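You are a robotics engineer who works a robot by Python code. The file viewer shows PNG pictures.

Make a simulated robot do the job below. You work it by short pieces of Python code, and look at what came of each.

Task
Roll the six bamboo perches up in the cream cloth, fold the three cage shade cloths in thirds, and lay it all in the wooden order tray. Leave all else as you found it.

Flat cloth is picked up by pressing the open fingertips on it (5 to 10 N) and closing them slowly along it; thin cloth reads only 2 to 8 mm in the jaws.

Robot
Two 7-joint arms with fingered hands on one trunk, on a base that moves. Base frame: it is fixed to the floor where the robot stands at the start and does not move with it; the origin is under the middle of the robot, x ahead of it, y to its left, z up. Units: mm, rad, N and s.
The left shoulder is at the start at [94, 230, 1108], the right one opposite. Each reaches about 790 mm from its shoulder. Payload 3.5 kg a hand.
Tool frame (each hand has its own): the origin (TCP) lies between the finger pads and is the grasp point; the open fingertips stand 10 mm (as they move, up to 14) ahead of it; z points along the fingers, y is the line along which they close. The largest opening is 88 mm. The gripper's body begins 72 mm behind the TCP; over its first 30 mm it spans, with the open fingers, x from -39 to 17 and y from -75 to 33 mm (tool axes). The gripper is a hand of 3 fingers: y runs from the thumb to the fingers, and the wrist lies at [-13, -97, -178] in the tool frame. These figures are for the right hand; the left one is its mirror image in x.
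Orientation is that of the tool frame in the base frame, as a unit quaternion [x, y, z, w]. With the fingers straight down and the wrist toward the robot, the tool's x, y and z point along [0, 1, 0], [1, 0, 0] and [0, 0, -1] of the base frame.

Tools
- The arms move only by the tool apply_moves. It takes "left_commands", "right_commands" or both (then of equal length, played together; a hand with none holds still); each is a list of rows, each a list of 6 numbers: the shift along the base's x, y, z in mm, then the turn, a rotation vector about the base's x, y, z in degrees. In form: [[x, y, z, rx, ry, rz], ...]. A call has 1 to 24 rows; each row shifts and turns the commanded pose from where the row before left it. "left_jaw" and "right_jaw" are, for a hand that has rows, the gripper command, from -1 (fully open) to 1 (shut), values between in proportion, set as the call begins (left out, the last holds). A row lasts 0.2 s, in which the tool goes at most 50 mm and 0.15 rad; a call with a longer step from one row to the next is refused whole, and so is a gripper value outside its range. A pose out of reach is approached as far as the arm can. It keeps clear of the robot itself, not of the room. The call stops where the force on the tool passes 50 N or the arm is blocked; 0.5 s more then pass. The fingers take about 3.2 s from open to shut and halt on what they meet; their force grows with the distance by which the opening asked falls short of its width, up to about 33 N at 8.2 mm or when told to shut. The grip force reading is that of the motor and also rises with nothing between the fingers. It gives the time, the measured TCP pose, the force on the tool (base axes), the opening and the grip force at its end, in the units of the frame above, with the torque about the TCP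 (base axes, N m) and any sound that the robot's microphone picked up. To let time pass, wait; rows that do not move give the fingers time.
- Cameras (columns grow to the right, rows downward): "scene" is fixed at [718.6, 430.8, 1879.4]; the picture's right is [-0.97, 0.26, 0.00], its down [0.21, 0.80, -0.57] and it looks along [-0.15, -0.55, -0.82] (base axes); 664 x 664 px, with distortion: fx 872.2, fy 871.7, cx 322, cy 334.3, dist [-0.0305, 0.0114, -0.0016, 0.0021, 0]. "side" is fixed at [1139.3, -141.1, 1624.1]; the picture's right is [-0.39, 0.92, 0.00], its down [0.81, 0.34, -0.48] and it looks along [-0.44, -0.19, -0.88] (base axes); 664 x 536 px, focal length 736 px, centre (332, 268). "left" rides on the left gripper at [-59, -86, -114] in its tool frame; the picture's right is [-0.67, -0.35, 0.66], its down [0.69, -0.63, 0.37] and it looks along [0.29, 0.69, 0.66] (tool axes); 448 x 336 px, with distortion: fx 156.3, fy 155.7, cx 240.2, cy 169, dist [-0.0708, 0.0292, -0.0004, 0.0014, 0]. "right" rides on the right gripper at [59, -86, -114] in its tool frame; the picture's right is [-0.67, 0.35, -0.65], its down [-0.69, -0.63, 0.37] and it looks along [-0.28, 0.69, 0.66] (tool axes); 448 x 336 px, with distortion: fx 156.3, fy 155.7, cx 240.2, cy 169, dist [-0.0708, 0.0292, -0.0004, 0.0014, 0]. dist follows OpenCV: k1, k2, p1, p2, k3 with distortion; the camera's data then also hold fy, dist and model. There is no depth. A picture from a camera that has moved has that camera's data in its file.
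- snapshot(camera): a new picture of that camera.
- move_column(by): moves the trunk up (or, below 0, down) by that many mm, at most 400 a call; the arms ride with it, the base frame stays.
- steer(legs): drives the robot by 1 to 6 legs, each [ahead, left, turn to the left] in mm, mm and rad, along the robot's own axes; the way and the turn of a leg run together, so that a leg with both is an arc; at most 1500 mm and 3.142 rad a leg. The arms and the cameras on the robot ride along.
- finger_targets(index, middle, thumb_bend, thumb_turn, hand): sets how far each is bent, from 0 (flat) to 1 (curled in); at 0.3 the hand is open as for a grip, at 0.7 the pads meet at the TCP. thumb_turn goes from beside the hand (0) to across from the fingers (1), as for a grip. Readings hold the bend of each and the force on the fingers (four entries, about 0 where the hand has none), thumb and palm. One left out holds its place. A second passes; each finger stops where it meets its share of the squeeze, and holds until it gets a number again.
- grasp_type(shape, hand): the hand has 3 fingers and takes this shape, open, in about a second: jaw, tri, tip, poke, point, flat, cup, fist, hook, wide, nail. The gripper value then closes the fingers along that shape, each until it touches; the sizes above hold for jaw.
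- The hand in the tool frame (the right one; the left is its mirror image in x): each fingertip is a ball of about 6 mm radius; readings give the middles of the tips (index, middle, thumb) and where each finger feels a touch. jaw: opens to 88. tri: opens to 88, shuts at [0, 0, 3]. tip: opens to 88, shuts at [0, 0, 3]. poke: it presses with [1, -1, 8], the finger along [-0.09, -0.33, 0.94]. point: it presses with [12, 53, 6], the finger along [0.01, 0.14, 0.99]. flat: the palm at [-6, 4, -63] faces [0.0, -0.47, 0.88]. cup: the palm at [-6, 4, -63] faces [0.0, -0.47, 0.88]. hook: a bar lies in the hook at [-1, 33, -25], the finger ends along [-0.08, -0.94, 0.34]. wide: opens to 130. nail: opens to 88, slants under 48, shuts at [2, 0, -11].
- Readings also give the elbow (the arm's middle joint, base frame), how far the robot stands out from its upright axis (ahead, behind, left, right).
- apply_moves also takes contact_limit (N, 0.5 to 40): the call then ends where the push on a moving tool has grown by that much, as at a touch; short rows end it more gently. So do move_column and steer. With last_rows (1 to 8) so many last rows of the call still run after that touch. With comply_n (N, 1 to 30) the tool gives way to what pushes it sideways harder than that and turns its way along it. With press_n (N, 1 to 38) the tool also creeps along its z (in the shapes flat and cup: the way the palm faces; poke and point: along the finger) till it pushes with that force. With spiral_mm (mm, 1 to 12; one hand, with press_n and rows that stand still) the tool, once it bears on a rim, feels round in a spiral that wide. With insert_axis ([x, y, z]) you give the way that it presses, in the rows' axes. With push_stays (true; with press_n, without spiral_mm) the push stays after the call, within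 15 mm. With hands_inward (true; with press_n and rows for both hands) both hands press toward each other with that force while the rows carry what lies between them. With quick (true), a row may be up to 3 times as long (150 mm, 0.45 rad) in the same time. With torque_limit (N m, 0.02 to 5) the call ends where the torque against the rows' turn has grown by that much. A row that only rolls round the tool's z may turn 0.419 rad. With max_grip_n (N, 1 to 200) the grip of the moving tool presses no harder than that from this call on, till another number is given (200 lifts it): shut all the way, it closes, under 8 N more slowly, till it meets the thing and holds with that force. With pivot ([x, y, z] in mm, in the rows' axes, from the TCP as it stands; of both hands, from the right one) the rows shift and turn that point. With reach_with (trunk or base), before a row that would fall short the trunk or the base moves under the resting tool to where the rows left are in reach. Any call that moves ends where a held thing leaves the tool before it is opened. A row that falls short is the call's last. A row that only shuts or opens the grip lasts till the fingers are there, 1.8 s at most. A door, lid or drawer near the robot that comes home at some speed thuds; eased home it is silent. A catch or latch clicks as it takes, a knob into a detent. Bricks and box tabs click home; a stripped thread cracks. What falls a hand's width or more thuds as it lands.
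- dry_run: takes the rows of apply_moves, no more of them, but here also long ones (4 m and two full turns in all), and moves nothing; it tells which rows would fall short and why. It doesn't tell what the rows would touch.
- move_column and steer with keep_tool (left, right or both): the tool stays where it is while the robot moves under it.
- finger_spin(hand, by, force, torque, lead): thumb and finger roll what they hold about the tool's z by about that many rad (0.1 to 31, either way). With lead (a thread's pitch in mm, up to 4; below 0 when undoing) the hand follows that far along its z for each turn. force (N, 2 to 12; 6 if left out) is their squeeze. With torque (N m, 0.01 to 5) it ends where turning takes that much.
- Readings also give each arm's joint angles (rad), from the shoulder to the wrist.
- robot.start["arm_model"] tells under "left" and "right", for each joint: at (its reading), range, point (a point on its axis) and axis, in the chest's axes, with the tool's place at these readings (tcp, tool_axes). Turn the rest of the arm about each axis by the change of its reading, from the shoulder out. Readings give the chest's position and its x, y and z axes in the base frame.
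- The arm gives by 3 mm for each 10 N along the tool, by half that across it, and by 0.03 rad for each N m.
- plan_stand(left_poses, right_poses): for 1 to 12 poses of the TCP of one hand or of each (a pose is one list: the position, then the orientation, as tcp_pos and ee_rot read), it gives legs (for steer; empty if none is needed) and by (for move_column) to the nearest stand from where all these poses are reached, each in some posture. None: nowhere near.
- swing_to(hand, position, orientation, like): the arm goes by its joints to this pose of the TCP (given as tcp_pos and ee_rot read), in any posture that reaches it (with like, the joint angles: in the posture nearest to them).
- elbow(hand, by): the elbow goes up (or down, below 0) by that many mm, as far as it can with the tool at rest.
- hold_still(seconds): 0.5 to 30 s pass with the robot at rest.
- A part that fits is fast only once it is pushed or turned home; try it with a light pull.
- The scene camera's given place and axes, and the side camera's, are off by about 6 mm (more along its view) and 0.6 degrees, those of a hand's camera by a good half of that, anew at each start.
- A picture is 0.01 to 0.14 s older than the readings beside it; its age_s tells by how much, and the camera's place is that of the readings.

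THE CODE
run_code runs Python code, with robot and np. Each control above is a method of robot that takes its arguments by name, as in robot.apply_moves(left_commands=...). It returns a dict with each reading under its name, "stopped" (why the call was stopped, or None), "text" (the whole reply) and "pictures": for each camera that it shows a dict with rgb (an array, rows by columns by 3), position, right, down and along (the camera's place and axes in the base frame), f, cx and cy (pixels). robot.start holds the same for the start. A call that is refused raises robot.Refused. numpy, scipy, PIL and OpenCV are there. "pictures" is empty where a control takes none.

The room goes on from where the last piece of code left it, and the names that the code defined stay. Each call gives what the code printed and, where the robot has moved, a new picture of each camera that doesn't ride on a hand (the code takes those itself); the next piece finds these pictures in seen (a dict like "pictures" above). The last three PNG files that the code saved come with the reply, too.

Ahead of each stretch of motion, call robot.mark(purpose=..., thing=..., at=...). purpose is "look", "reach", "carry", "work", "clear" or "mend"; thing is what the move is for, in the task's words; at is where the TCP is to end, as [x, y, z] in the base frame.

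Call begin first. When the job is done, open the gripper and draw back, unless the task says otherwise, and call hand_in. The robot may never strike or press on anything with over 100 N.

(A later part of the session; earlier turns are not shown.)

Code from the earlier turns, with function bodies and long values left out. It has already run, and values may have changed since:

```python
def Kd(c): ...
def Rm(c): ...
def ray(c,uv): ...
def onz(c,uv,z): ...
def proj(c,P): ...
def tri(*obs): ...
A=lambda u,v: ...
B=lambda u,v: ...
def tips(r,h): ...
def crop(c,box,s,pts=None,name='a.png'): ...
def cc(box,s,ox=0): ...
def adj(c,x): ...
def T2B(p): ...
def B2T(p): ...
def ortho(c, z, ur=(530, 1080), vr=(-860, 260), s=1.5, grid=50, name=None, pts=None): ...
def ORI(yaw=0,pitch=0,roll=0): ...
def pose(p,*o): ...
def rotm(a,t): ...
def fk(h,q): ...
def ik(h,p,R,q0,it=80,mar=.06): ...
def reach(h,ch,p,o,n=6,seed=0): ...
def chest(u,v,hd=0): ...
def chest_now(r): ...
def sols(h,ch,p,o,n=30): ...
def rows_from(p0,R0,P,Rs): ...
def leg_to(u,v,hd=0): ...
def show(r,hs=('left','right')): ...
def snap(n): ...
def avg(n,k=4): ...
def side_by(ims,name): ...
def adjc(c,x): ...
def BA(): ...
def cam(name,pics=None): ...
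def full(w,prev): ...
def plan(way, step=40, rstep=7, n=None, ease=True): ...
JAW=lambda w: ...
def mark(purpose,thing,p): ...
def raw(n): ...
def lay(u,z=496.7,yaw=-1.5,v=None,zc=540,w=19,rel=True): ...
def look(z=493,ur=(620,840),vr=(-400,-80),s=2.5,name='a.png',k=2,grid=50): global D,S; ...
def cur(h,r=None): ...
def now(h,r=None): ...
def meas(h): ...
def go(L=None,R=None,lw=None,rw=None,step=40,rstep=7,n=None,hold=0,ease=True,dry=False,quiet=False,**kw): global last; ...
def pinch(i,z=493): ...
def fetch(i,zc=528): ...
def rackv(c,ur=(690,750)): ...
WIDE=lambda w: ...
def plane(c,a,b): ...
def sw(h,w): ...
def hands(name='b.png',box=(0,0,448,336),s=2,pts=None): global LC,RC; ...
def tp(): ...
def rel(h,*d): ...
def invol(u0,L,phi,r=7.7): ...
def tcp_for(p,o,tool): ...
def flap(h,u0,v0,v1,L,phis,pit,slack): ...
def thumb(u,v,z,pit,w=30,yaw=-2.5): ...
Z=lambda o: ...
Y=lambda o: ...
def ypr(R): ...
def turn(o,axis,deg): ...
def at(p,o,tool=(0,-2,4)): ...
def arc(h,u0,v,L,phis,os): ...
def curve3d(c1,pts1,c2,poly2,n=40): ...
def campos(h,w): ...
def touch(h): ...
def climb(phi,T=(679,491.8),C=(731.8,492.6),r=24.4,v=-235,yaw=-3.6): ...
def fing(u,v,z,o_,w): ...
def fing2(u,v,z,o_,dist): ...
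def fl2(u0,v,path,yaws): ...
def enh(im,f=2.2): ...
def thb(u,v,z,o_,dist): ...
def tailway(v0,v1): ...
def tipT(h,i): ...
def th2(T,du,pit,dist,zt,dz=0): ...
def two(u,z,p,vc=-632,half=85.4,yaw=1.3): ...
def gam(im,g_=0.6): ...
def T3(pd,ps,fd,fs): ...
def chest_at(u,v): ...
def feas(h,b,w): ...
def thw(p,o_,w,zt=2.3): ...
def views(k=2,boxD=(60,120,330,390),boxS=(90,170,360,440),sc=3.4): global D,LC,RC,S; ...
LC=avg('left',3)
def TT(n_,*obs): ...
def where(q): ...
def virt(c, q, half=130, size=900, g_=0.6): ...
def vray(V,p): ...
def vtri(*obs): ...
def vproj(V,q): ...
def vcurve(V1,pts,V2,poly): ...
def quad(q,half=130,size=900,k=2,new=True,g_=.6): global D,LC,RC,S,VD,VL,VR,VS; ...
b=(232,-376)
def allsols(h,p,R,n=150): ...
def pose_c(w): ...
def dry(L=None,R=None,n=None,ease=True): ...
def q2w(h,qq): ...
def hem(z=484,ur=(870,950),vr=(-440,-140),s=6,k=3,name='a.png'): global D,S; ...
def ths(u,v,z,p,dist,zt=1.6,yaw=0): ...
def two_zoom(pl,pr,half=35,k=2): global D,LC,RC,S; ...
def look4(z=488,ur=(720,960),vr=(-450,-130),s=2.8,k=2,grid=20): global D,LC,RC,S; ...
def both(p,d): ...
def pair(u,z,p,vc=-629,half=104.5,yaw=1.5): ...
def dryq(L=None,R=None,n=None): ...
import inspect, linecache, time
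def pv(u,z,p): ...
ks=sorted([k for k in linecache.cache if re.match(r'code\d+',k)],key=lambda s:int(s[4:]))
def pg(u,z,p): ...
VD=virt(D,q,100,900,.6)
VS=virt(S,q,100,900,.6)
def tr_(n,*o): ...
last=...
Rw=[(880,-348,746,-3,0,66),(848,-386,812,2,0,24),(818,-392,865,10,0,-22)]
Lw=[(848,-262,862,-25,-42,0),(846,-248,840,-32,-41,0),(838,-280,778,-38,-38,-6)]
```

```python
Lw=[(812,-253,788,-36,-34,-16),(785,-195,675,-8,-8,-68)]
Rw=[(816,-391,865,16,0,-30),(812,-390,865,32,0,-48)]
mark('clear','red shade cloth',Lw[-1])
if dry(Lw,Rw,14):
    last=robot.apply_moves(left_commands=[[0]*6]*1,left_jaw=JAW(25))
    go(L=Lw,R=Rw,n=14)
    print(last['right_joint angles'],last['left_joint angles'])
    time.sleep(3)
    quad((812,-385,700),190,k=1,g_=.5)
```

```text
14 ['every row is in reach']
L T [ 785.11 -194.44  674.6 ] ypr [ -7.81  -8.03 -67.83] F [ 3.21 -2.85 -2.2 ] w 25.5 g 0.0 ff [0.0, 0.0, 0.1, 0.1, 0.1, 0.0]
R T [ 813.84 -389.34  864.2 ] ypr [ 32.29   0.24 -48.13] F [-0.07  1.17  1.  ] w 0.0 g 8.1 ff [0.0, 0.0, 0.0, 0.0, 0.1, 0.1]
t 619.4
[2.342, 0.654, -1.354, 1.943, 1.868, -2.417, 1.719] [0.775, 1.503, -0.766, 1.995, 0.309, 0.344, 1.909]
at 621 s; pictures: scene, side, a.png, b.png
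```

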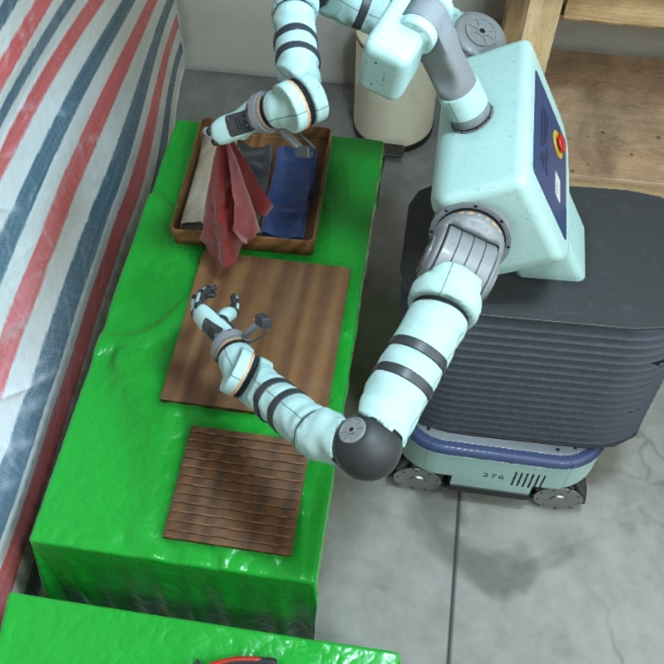

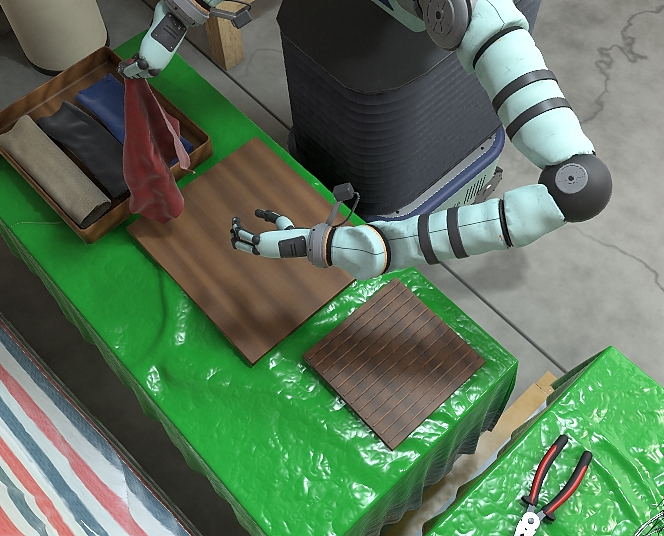

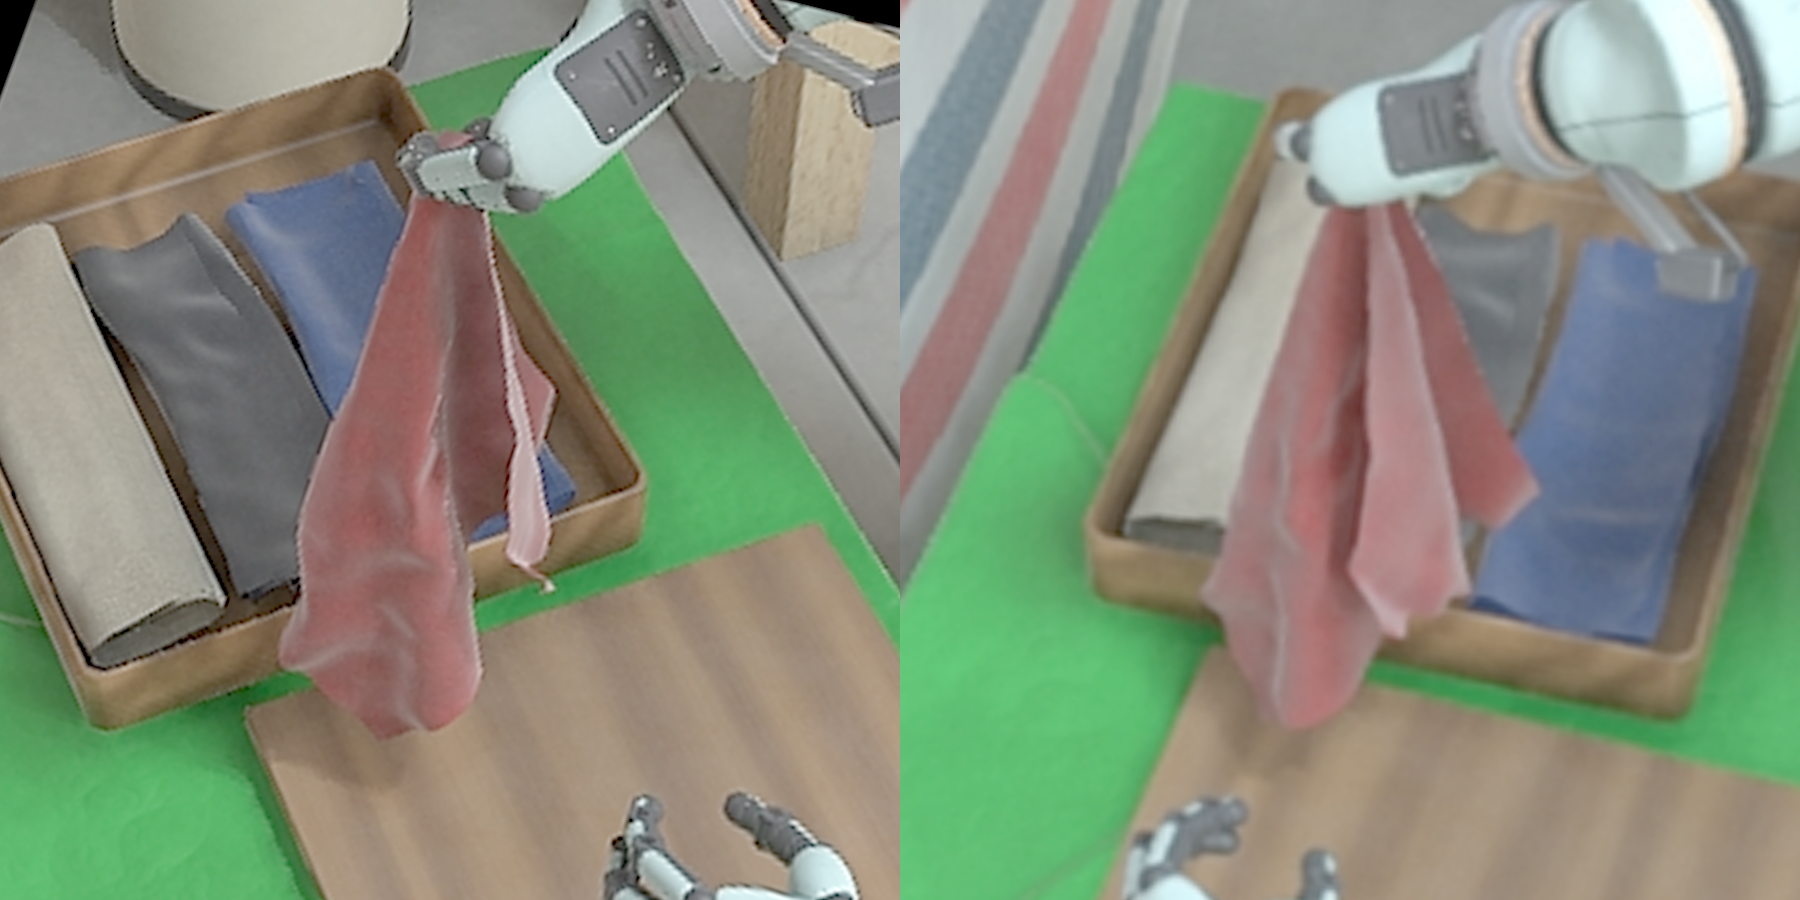

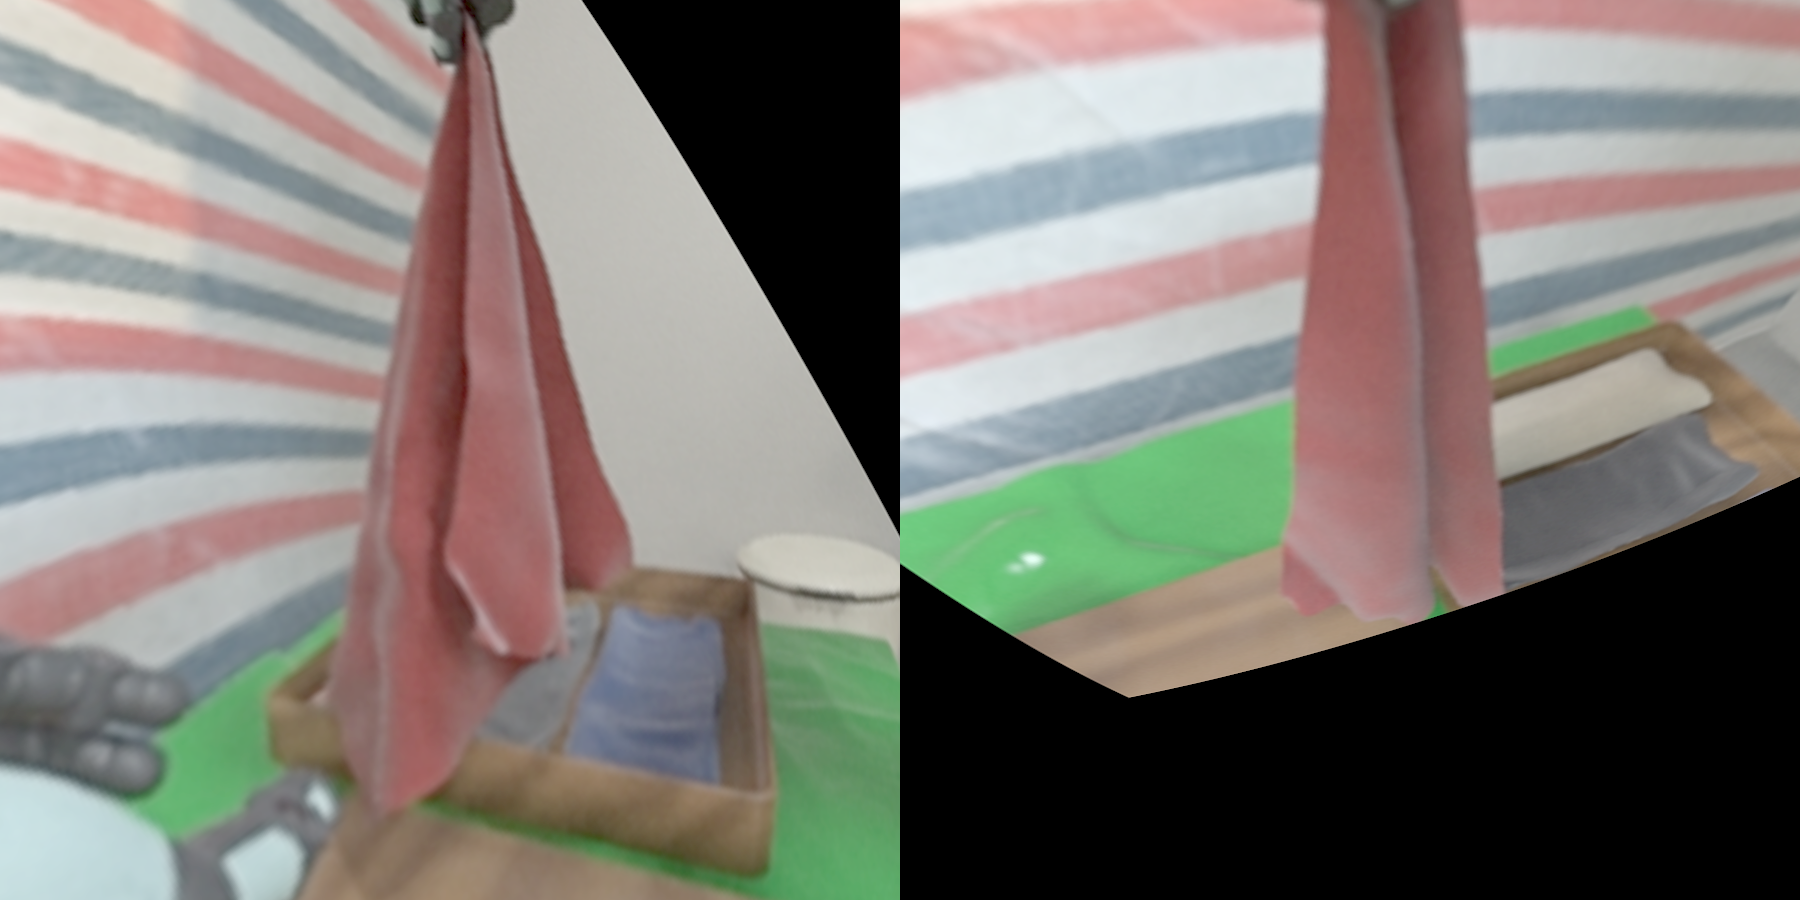

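```python
time.sleep(3)
quad((790,-385,650),110,k=1,g_=.5)
c1=snap('right');side_by([virt(c,(813,-389,850),45,900,.5)['im'] for c in(LC,c1)],'c.png')
```

```text
at 621 s; pictures: a.png, b.png, c.png
```

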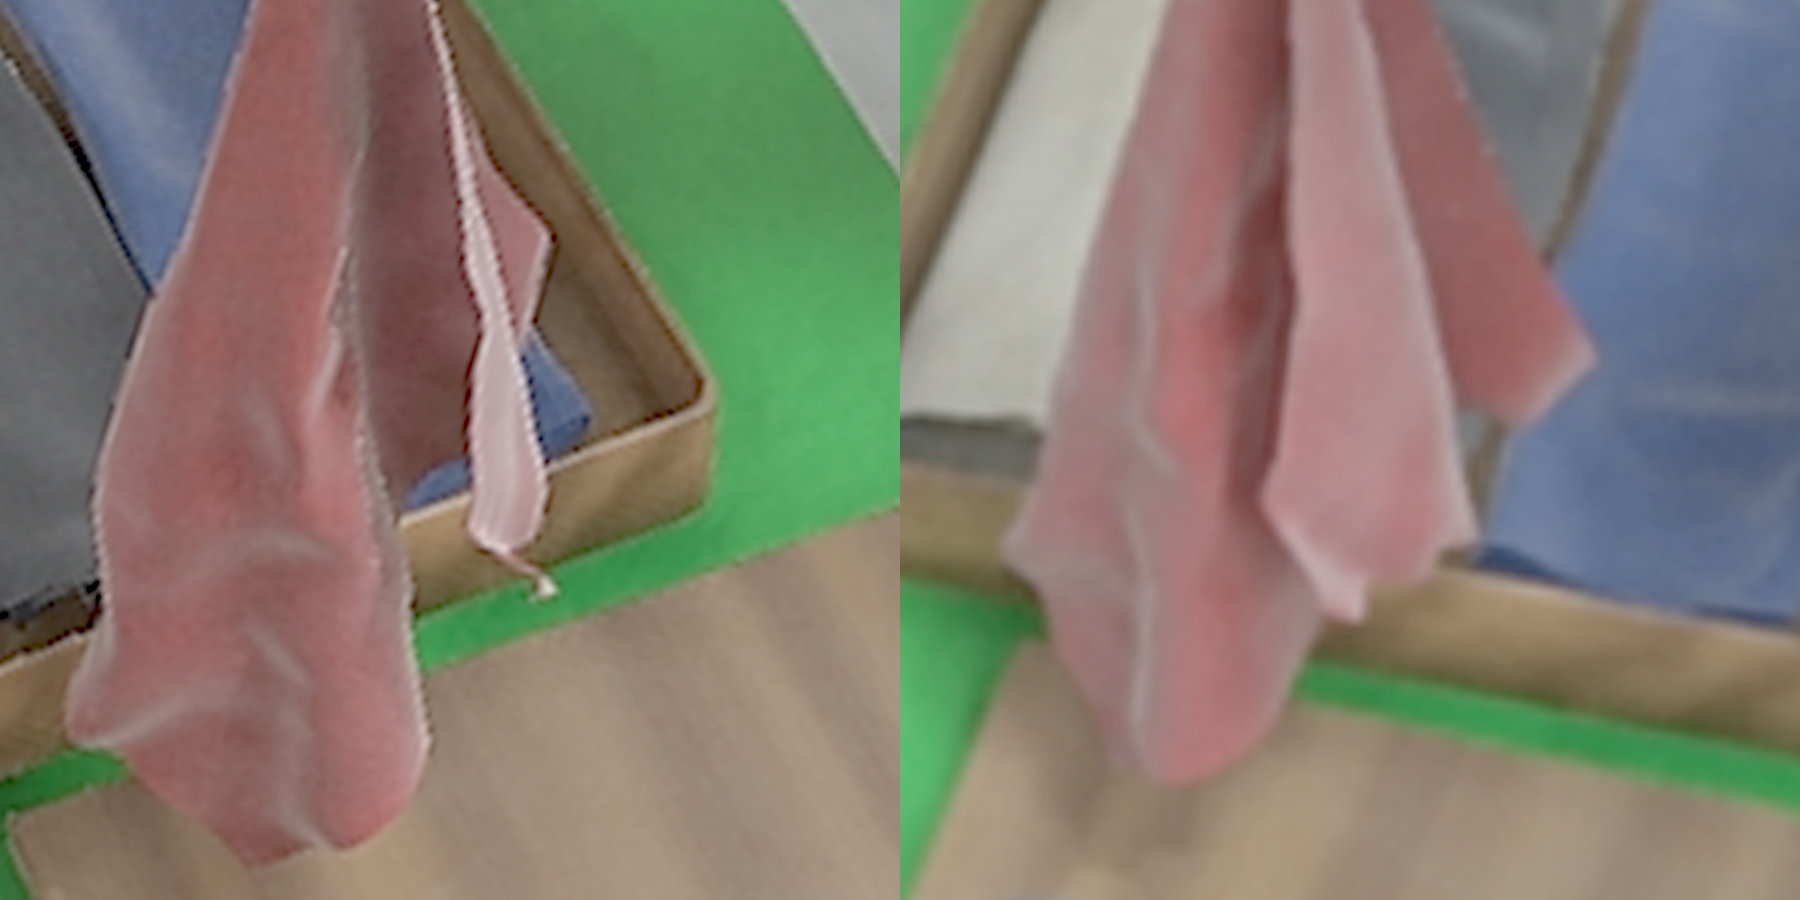

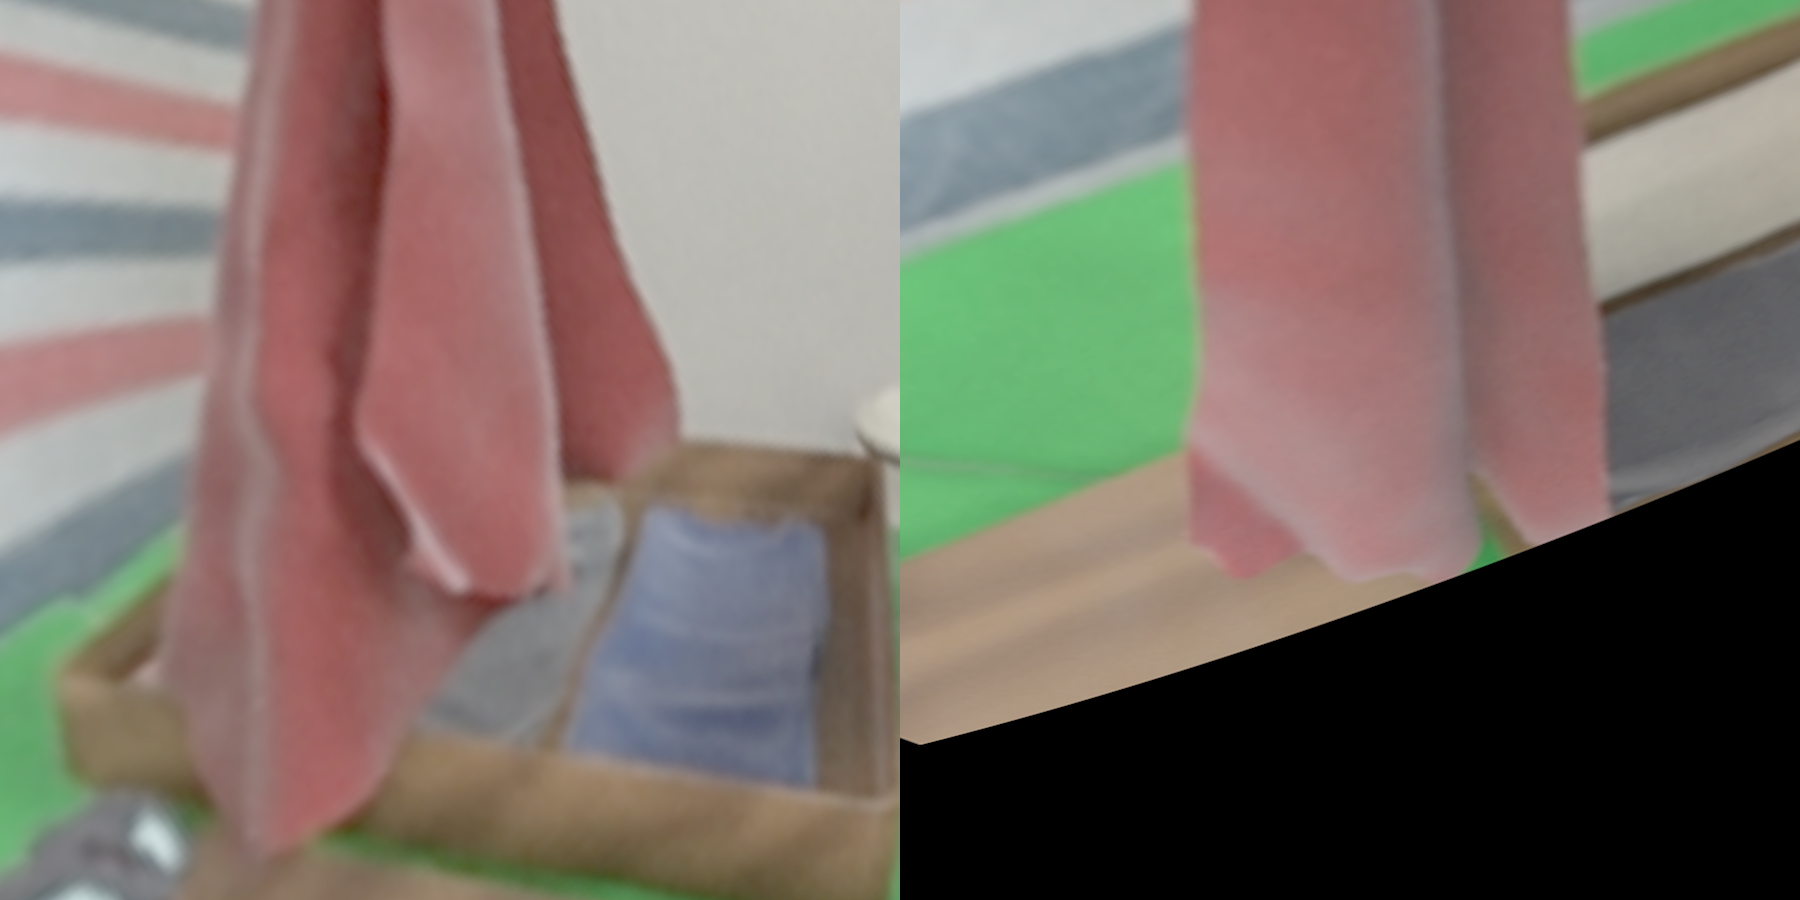

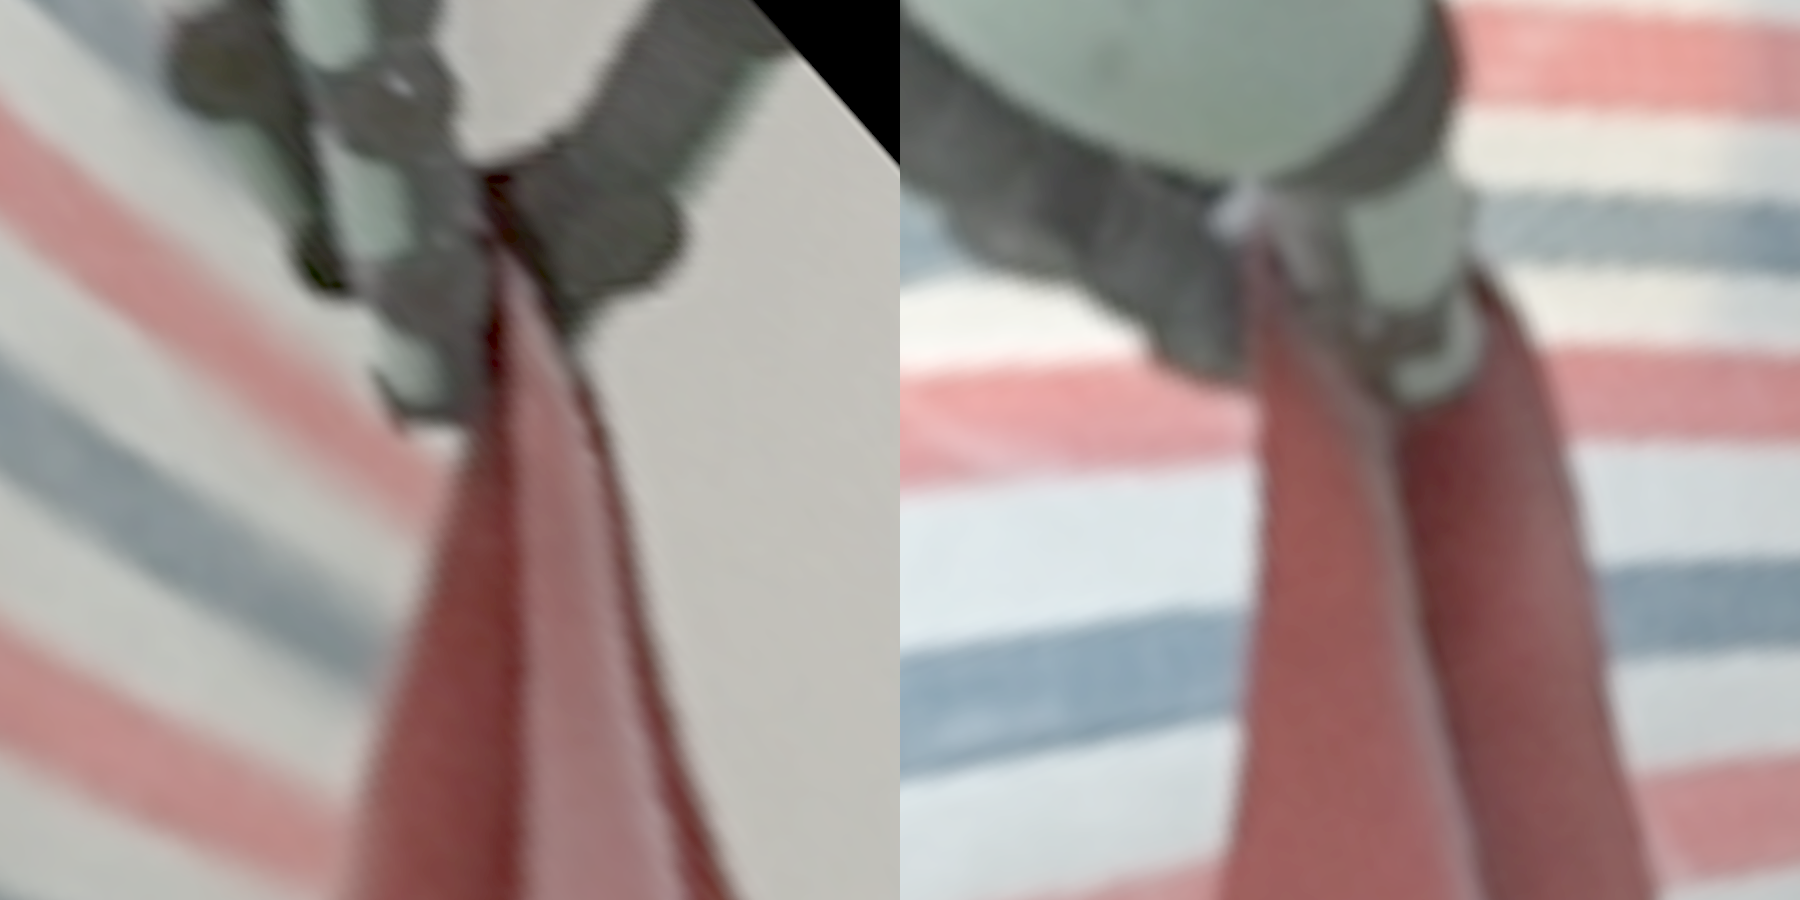

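```python
P0=meas('right')[:3]
tr_('pink left',(VS,(365,505)),(VL,(360,430)),(VR,(290,440)))
tr_('pink left D',(VS,(365,505)),(VL,(360,430)),(VD,(472,535)))
tr_('pink bottom',(VS,(450,620)),(VL,(458,590)),(VD,(545,590)))
tr_('pink bottom R',(VS,(450,620)),(VL,(458,590)),(VR,(440,578)))
tr_('pink bit',(VL,(405,555)),(VS,(425,605)))
tr_('pink right',(VS,(578,540)),(VL,(567,585)),(VD,(547,490)))
tr_('pink right R',(VS,(578,540)),(VL,(567,585)),(VR,(540,578)))
tr_('dark tip',(VS,(697,360)),(VL,(682,425)),(VD,(552,238)))
tr_('dark low',(VS,(615,425)),(VL,(625,480)))
tr_('bottom',(VS,(270,782)),(VL,(265,860)))
tr_('bottom',(VS,(225,765)),(VD,(255,865)))
tr_('far lobe',(VS,(103,550)),(VD,(68,735)))
print(vcurve(VL,[(383,0),(390,100),(385,220),(372,330)],VS,[(388,0),(390,150),(395,300),(385,400),(365,505)]))
print(vcurve(VL,[(497,0),(520,150),(545,330),(560,480)],VS,[(460,0),(500,180),(540,340),(562,480),(578,540)]))
quad((785,-360,630),45,k=3,g_=.5)
```

```text
pink left [ 800.2 -349.2  665.7] [0.7, 0.9, 0.2] 203
pink left D [ 800.1 -348.7  665.7] [0.7, 1.1, 0.7] 203
pink bottom [ 779.  -351.   628.8] [1.4, 1.7, 0.5] 241
pink bottom R [ 781.1 -371.2  613.2] [7.4, 6.5, 7.6] 254
pink bit [ 785.2 -342.1  641.1] [1.3, 1.3] 230
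pink right [ 760.6 -392.1  614.6] [2.7, 0.7, 2.4] 255
pink right R [ 762.2 -398.8  611.3] [1.6, 0.5, 1.1] 258
dark tip [ 739.9 -437.1  645.8] [2.2, 1.3, 3.4] 235
dark low [ 754.5 -417.6  634.8] [2.2, 2.2] 239
bottom [ 829.5 -354.   543.9] [0.9, 0.9] 323
bottom [ 849.1 -377.2  516.1] [0.9, 0.9] 350
far lobe [ 888.5 -403.   561.8] [0.1, 0.1] 312
[[ 799.2 -368.   754.4    0.6]
 [ 804.8 -386.6  732.5    0.3]
 [ 798.9 -366.2  708.9    0.2]
 [ 799.5 -358.5  686.     0.2]]
[[ 780.2 -387.9  754.2    0.5]
 [ 774.6 -388.7  722.2    0.3]
 [ 768.9 -393.3  679.8    0.2]
 [ 764.  -392.4  642.5    0.3]]
at 621 s; pictures: a.png, b.png
```

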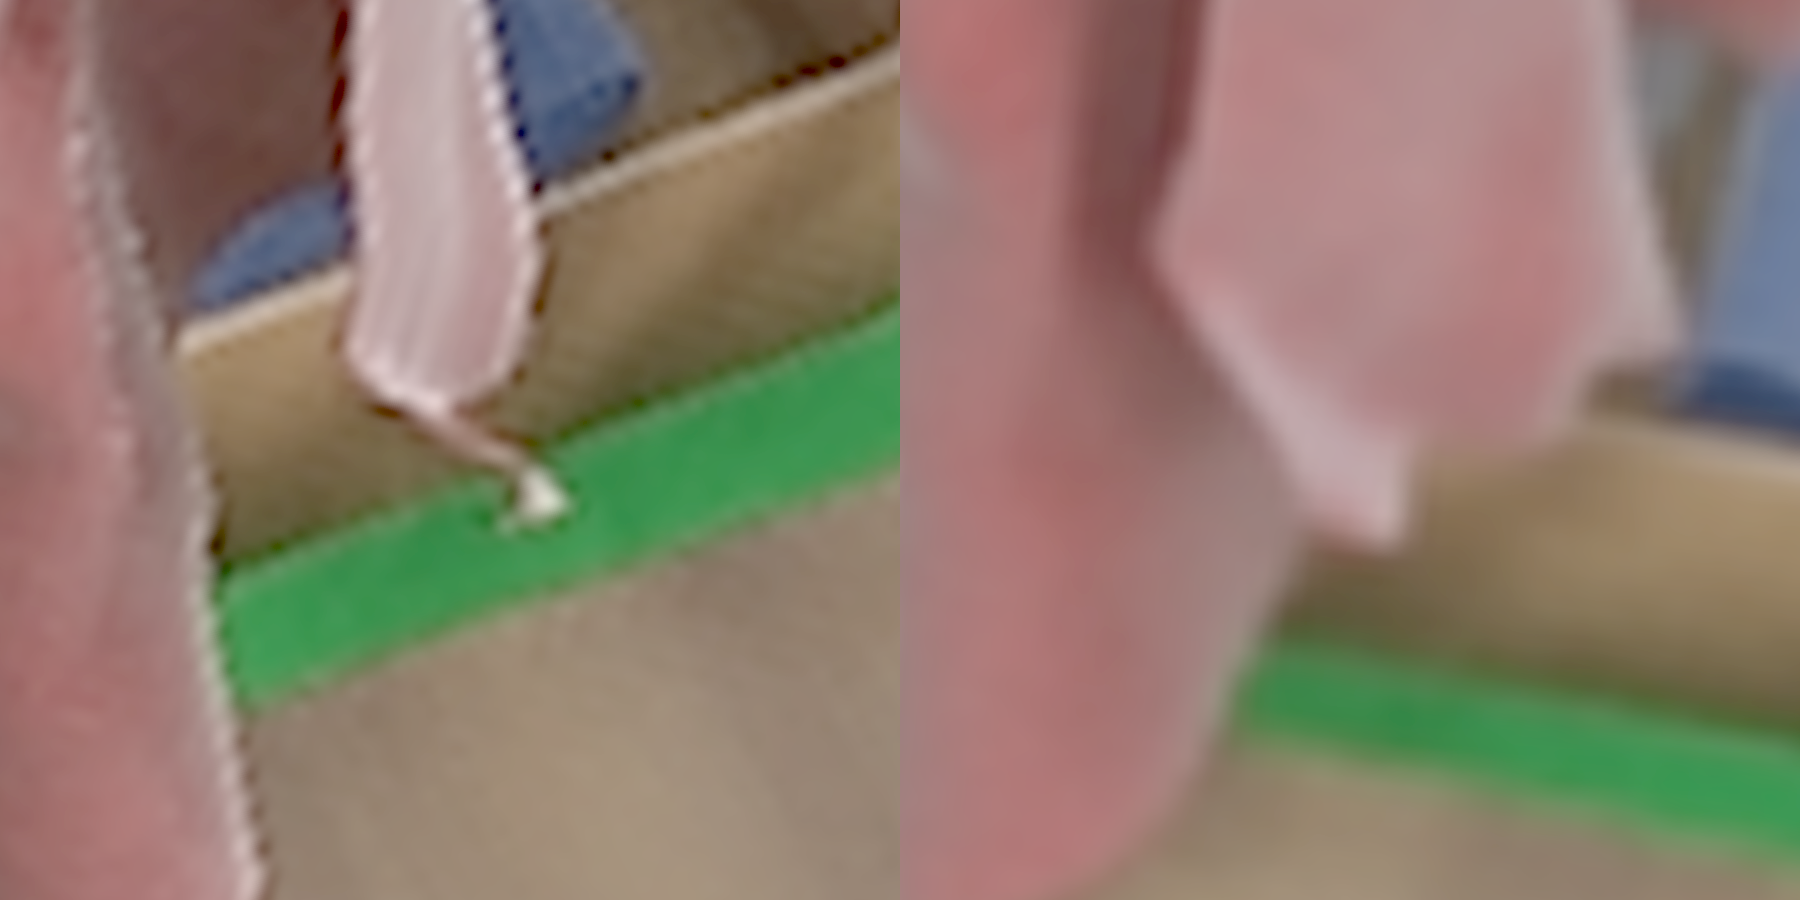

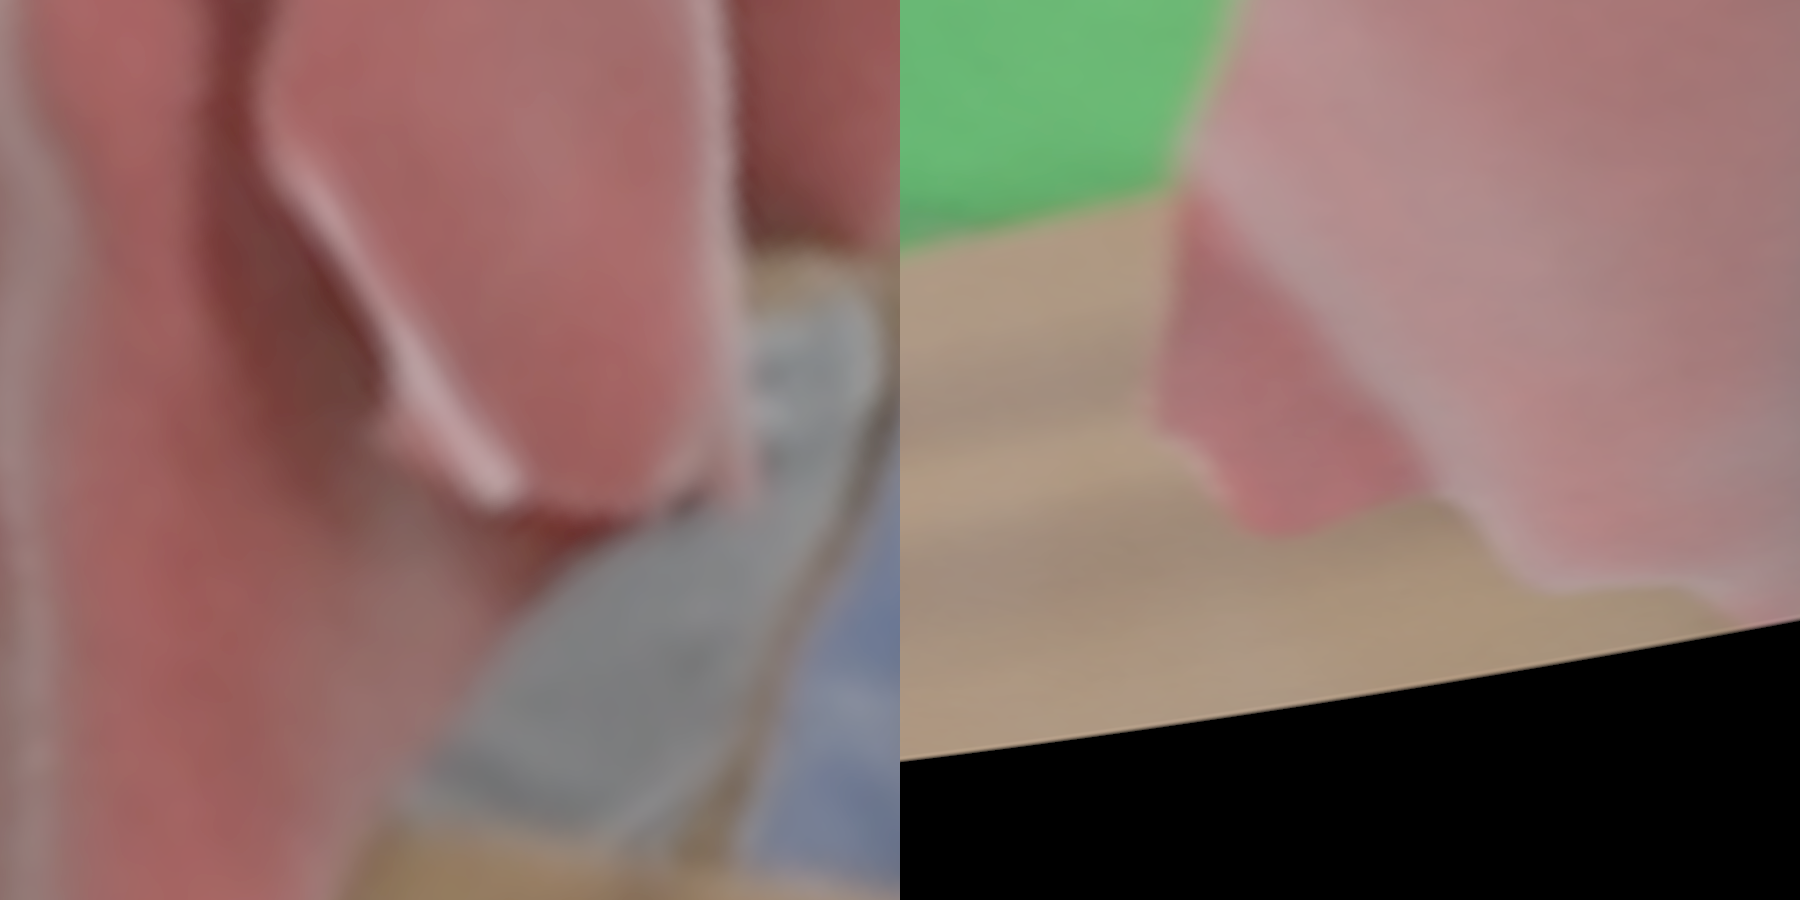

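```python
tr_('tip',(VR,(255,428)),(VL,(378,432)),(VD,(505,525)))
tr_('tip2',(VR,(372,540)),(VL,(500,505)),(VD,(560,500)),(VS,(495,545)))
tr_('crease low',(VR,(530,492)),(VS,(520,440)),(VD,(440,405)))
tr_('crease top',(VR,(285,170)),(VL,(268,150)),(VS,(255,255)),(VD,(350,355)))
G=(786,-356,645,0,0,-72)
print(sw('left',G),feas('left',b,G))
Lw=[(784,-300,662,-2,-2,-70),G]
dry(Lw,None,10)
for y1 in(0,-8,-16):
  for p1,p2 in[(0,-4),(-6,-10),(-12,-16)]:
    L2=Lw+[(830,-290,672,y1,p1,-52),(870,-222,722,y1*.7,p2,-25),(900,-180,785,0,-8,0)]
    t=dryq(L2,None,24);print(y1,p1,p2,t[:5] if t.startswith('every') else t[t.find('(row'):][:70])
print(dryq(None,[(835,-394,858,22,0,-42),(865,-398,830,10,0,-30),(900,-402,785,0,0,-15)],20))
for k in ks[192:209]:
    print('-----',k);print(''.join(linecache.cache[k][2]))
```

```text
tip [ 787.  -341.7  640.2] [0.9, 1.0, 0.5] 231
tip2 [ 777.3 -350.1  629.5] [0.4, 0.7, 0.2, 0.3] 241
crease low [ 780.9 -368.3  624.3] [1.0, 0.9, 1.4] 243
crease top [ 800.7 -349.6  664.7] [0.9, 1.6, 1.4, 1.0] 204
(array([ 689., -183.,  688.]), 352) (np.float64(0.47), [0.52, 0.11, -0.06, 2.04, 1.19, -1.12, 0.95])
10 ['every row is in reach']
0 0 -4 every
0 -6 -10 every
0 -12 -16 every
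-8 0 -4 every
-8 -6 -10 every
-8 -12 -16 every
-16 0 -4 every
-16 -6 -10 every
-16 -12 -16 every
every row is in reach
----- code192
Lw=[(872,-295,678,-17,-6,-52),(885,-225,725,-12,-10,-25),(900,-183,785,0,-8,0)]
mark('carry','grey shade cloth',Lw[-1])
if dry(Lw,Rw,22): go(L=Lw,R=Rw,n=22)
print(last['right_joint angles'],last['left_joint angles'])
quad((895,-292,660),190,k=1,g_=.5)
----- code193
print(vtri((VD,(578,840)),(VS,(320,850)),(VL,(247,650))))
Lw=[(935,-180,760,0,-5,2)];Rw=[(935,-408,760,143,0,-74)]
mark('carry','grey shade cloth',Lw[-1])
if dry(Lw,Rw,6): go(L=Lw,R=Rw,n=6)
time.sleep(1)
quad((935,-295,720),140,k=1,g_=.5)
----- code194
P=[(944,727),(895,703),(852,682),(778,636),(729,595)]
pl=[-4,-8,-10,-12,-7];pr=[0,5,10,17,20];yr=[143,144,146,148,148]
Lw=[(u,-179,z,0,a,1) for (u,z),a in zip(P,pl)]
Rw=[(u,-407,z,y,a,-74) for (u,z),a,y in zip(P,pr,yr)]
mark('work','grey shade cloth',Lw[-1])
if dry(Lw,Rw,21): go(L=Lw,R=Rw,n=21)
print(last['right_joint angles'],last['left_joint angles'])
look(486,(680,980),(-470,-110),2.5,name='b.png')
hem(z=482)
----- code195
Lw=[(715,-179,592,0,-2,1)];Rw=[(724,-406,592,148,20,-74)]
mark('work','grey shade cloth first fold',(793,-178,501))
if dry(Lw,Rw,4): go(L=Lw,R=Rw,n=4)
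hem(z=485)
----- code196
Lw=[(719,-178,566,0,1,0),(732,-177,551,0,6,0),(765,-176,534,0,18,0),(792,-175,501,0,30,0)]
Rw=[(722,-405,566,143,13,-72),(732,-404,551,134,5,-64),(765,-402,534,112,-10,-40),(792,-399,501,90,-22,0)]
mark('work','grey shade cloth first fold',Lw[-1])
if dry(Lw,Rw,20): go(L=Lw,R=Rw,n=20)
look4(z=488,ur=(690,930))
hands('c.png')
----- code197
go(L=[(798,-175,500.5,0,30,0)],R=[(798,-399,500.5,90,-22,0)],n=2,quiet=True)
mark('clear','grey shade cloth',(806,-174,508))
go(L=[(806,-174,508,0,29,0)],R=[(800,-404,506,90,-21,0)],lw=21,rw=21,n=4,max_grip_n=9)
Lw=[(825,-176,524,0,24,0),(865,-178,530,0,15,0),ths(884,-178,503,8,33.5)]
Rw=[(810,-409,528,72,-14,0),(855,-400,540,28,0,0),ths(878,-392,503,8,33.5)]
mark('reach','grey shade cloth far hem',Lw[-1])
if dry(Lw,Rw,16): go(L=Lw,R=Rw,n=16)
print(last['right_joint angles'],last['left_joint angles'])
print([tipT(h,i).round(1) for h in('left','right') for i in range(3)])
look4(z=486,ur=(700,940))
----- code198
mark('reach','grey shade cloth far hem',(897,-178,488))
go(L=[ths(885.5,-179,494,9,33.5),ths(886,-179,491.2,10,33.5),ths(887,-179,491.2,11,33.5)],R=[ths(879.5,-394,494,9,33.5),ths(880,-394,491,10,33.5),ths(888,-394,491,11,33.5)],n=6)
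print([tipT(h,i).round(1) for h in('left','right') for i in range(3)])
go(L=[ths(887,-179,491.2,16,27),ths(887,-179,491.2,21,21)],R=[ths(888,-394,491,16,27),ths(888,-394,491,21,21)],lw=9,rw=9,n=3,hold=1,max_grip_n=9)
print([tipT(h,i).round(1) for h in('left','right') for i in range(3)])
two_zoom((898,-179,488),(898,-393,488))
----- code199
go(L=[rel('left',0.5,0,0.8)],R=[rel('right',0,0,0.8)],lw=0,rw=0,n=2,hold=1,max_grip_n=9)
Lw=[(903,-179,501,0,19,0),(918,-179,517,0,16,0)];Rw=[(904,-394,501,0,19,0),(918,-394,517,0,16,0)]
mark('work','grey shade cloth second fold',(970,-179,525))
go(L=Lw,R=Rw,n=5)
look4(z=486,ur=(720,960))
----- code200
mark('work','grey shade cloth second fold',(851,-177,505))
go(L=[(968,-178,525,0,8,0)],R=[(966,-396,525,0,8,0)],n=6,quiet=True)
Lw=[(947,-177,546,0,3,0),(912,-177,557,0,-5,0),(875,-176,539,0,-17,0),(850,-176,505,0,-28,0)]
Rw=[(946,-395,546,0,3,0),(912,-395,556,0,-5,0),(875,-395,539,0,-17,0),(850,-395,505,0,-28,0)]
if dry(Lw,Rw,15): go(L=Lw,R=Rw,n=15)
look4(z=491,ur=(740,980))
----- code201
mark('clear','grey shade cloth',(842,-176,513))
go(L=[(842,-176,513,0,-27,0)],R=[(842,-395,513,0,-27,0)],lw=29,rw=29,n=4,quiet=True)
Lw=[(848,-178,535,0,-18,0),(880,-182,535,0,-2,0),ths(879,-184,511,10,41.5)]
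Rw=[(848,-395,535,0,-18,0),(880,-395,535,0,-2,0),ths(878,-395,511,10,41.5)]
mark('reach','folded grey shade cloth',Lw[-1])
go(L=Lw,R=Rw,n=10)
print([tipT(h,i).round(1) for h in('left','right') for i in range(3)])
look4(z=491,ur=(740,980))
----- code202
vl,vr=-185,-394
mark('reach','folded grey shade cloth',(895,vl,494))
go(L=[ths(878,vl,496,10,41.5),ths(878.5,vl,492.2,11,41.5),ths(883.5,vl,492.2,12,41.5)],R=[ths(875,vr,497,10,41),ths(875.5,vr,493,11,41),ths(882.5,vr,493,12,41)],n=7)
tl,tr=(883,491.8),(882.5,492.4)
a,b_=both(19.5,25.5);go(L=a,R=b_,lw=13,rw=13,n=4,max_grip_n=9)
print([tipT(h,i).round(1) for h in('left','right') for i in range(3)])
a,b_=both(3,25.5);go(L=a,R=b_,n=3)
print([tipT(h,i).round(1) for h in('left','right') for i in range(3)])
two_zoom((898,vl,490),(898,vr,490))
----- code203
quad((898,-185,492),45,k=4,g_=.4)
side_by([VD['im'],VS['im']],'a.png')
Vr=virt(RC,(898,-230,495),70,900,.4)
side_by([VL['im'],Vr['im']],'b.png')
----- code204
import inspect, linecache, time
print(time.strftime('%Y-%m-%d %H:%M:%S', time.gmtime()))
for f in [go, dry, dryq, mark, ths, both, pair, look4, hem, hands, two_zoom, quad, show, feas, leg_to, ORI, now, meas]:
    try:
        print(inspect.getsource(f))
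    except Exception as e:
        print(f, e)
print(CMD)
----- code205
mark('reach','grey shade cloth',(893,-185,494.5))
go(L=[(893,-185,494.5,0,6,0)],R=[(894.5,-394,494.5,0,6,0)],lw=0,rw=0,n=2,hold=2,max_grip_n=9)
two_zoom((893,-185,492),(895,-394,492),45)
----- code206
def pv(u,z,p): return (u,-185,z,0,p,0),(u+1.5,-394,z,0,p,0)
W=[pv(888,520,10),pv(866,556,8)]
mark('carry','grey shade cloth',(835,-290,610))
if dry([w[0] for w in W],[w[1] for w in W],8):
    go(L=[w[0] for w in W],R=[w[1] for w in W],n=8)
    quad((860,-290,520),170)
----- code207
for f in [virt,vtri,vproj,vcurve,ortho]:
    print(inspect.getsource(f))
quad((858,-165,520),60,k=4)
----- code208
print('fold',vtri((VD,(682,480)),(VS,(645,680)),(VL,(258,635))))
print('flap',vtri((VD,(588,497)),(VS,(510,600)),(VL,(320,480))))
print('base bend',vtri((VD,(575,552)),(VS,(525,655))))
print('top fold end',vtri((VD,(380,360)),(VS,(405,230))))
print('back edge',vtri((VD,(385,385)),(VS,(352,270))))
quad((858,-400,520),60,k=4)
at 621 s; pictures: scene, side
```

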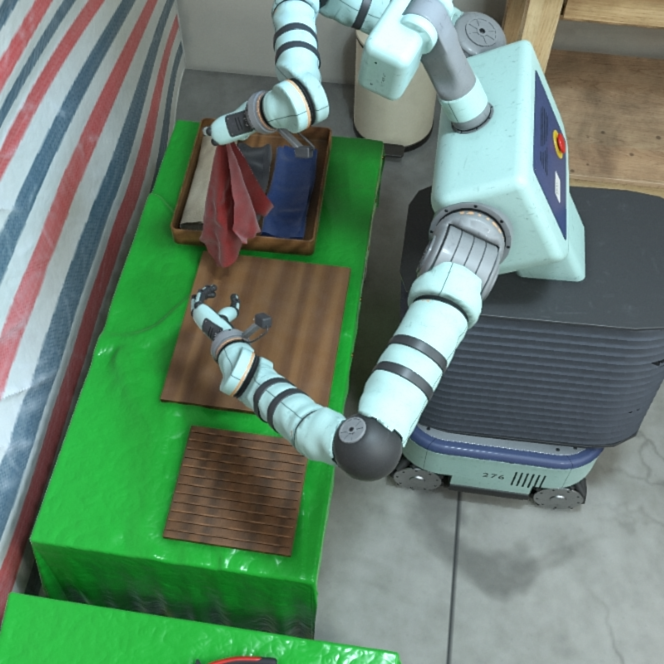

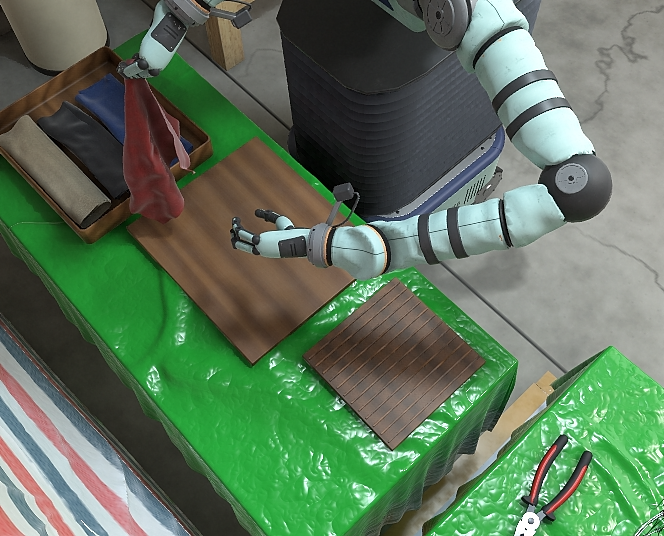

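```python
Lw=[(791,-300,661,-6,-2,-70),(788.5,-358,645,-6,0,-70)]
mark('reach','red shade cloth second corner',Lw[-1])
if dry(Lw,None,11):
    go(L=Lw,n=11,lw=27)
    quad((788,-356,645),50,k=1,g_=.5)
```

```text
11 ['every row is in reach']
L T [ 788.11 -357.92  645.8 ] ypr [ -5.67   0.07 -70.14] F [ 2.27 -1.19 -2.9 ] w 27.2 g 0.0 ff [0.1, 0.0, 0.0, 0.0, 0.0, 0.0]
t 623.8
at 624 s; pictures: scene, side, a.png, b.png
```

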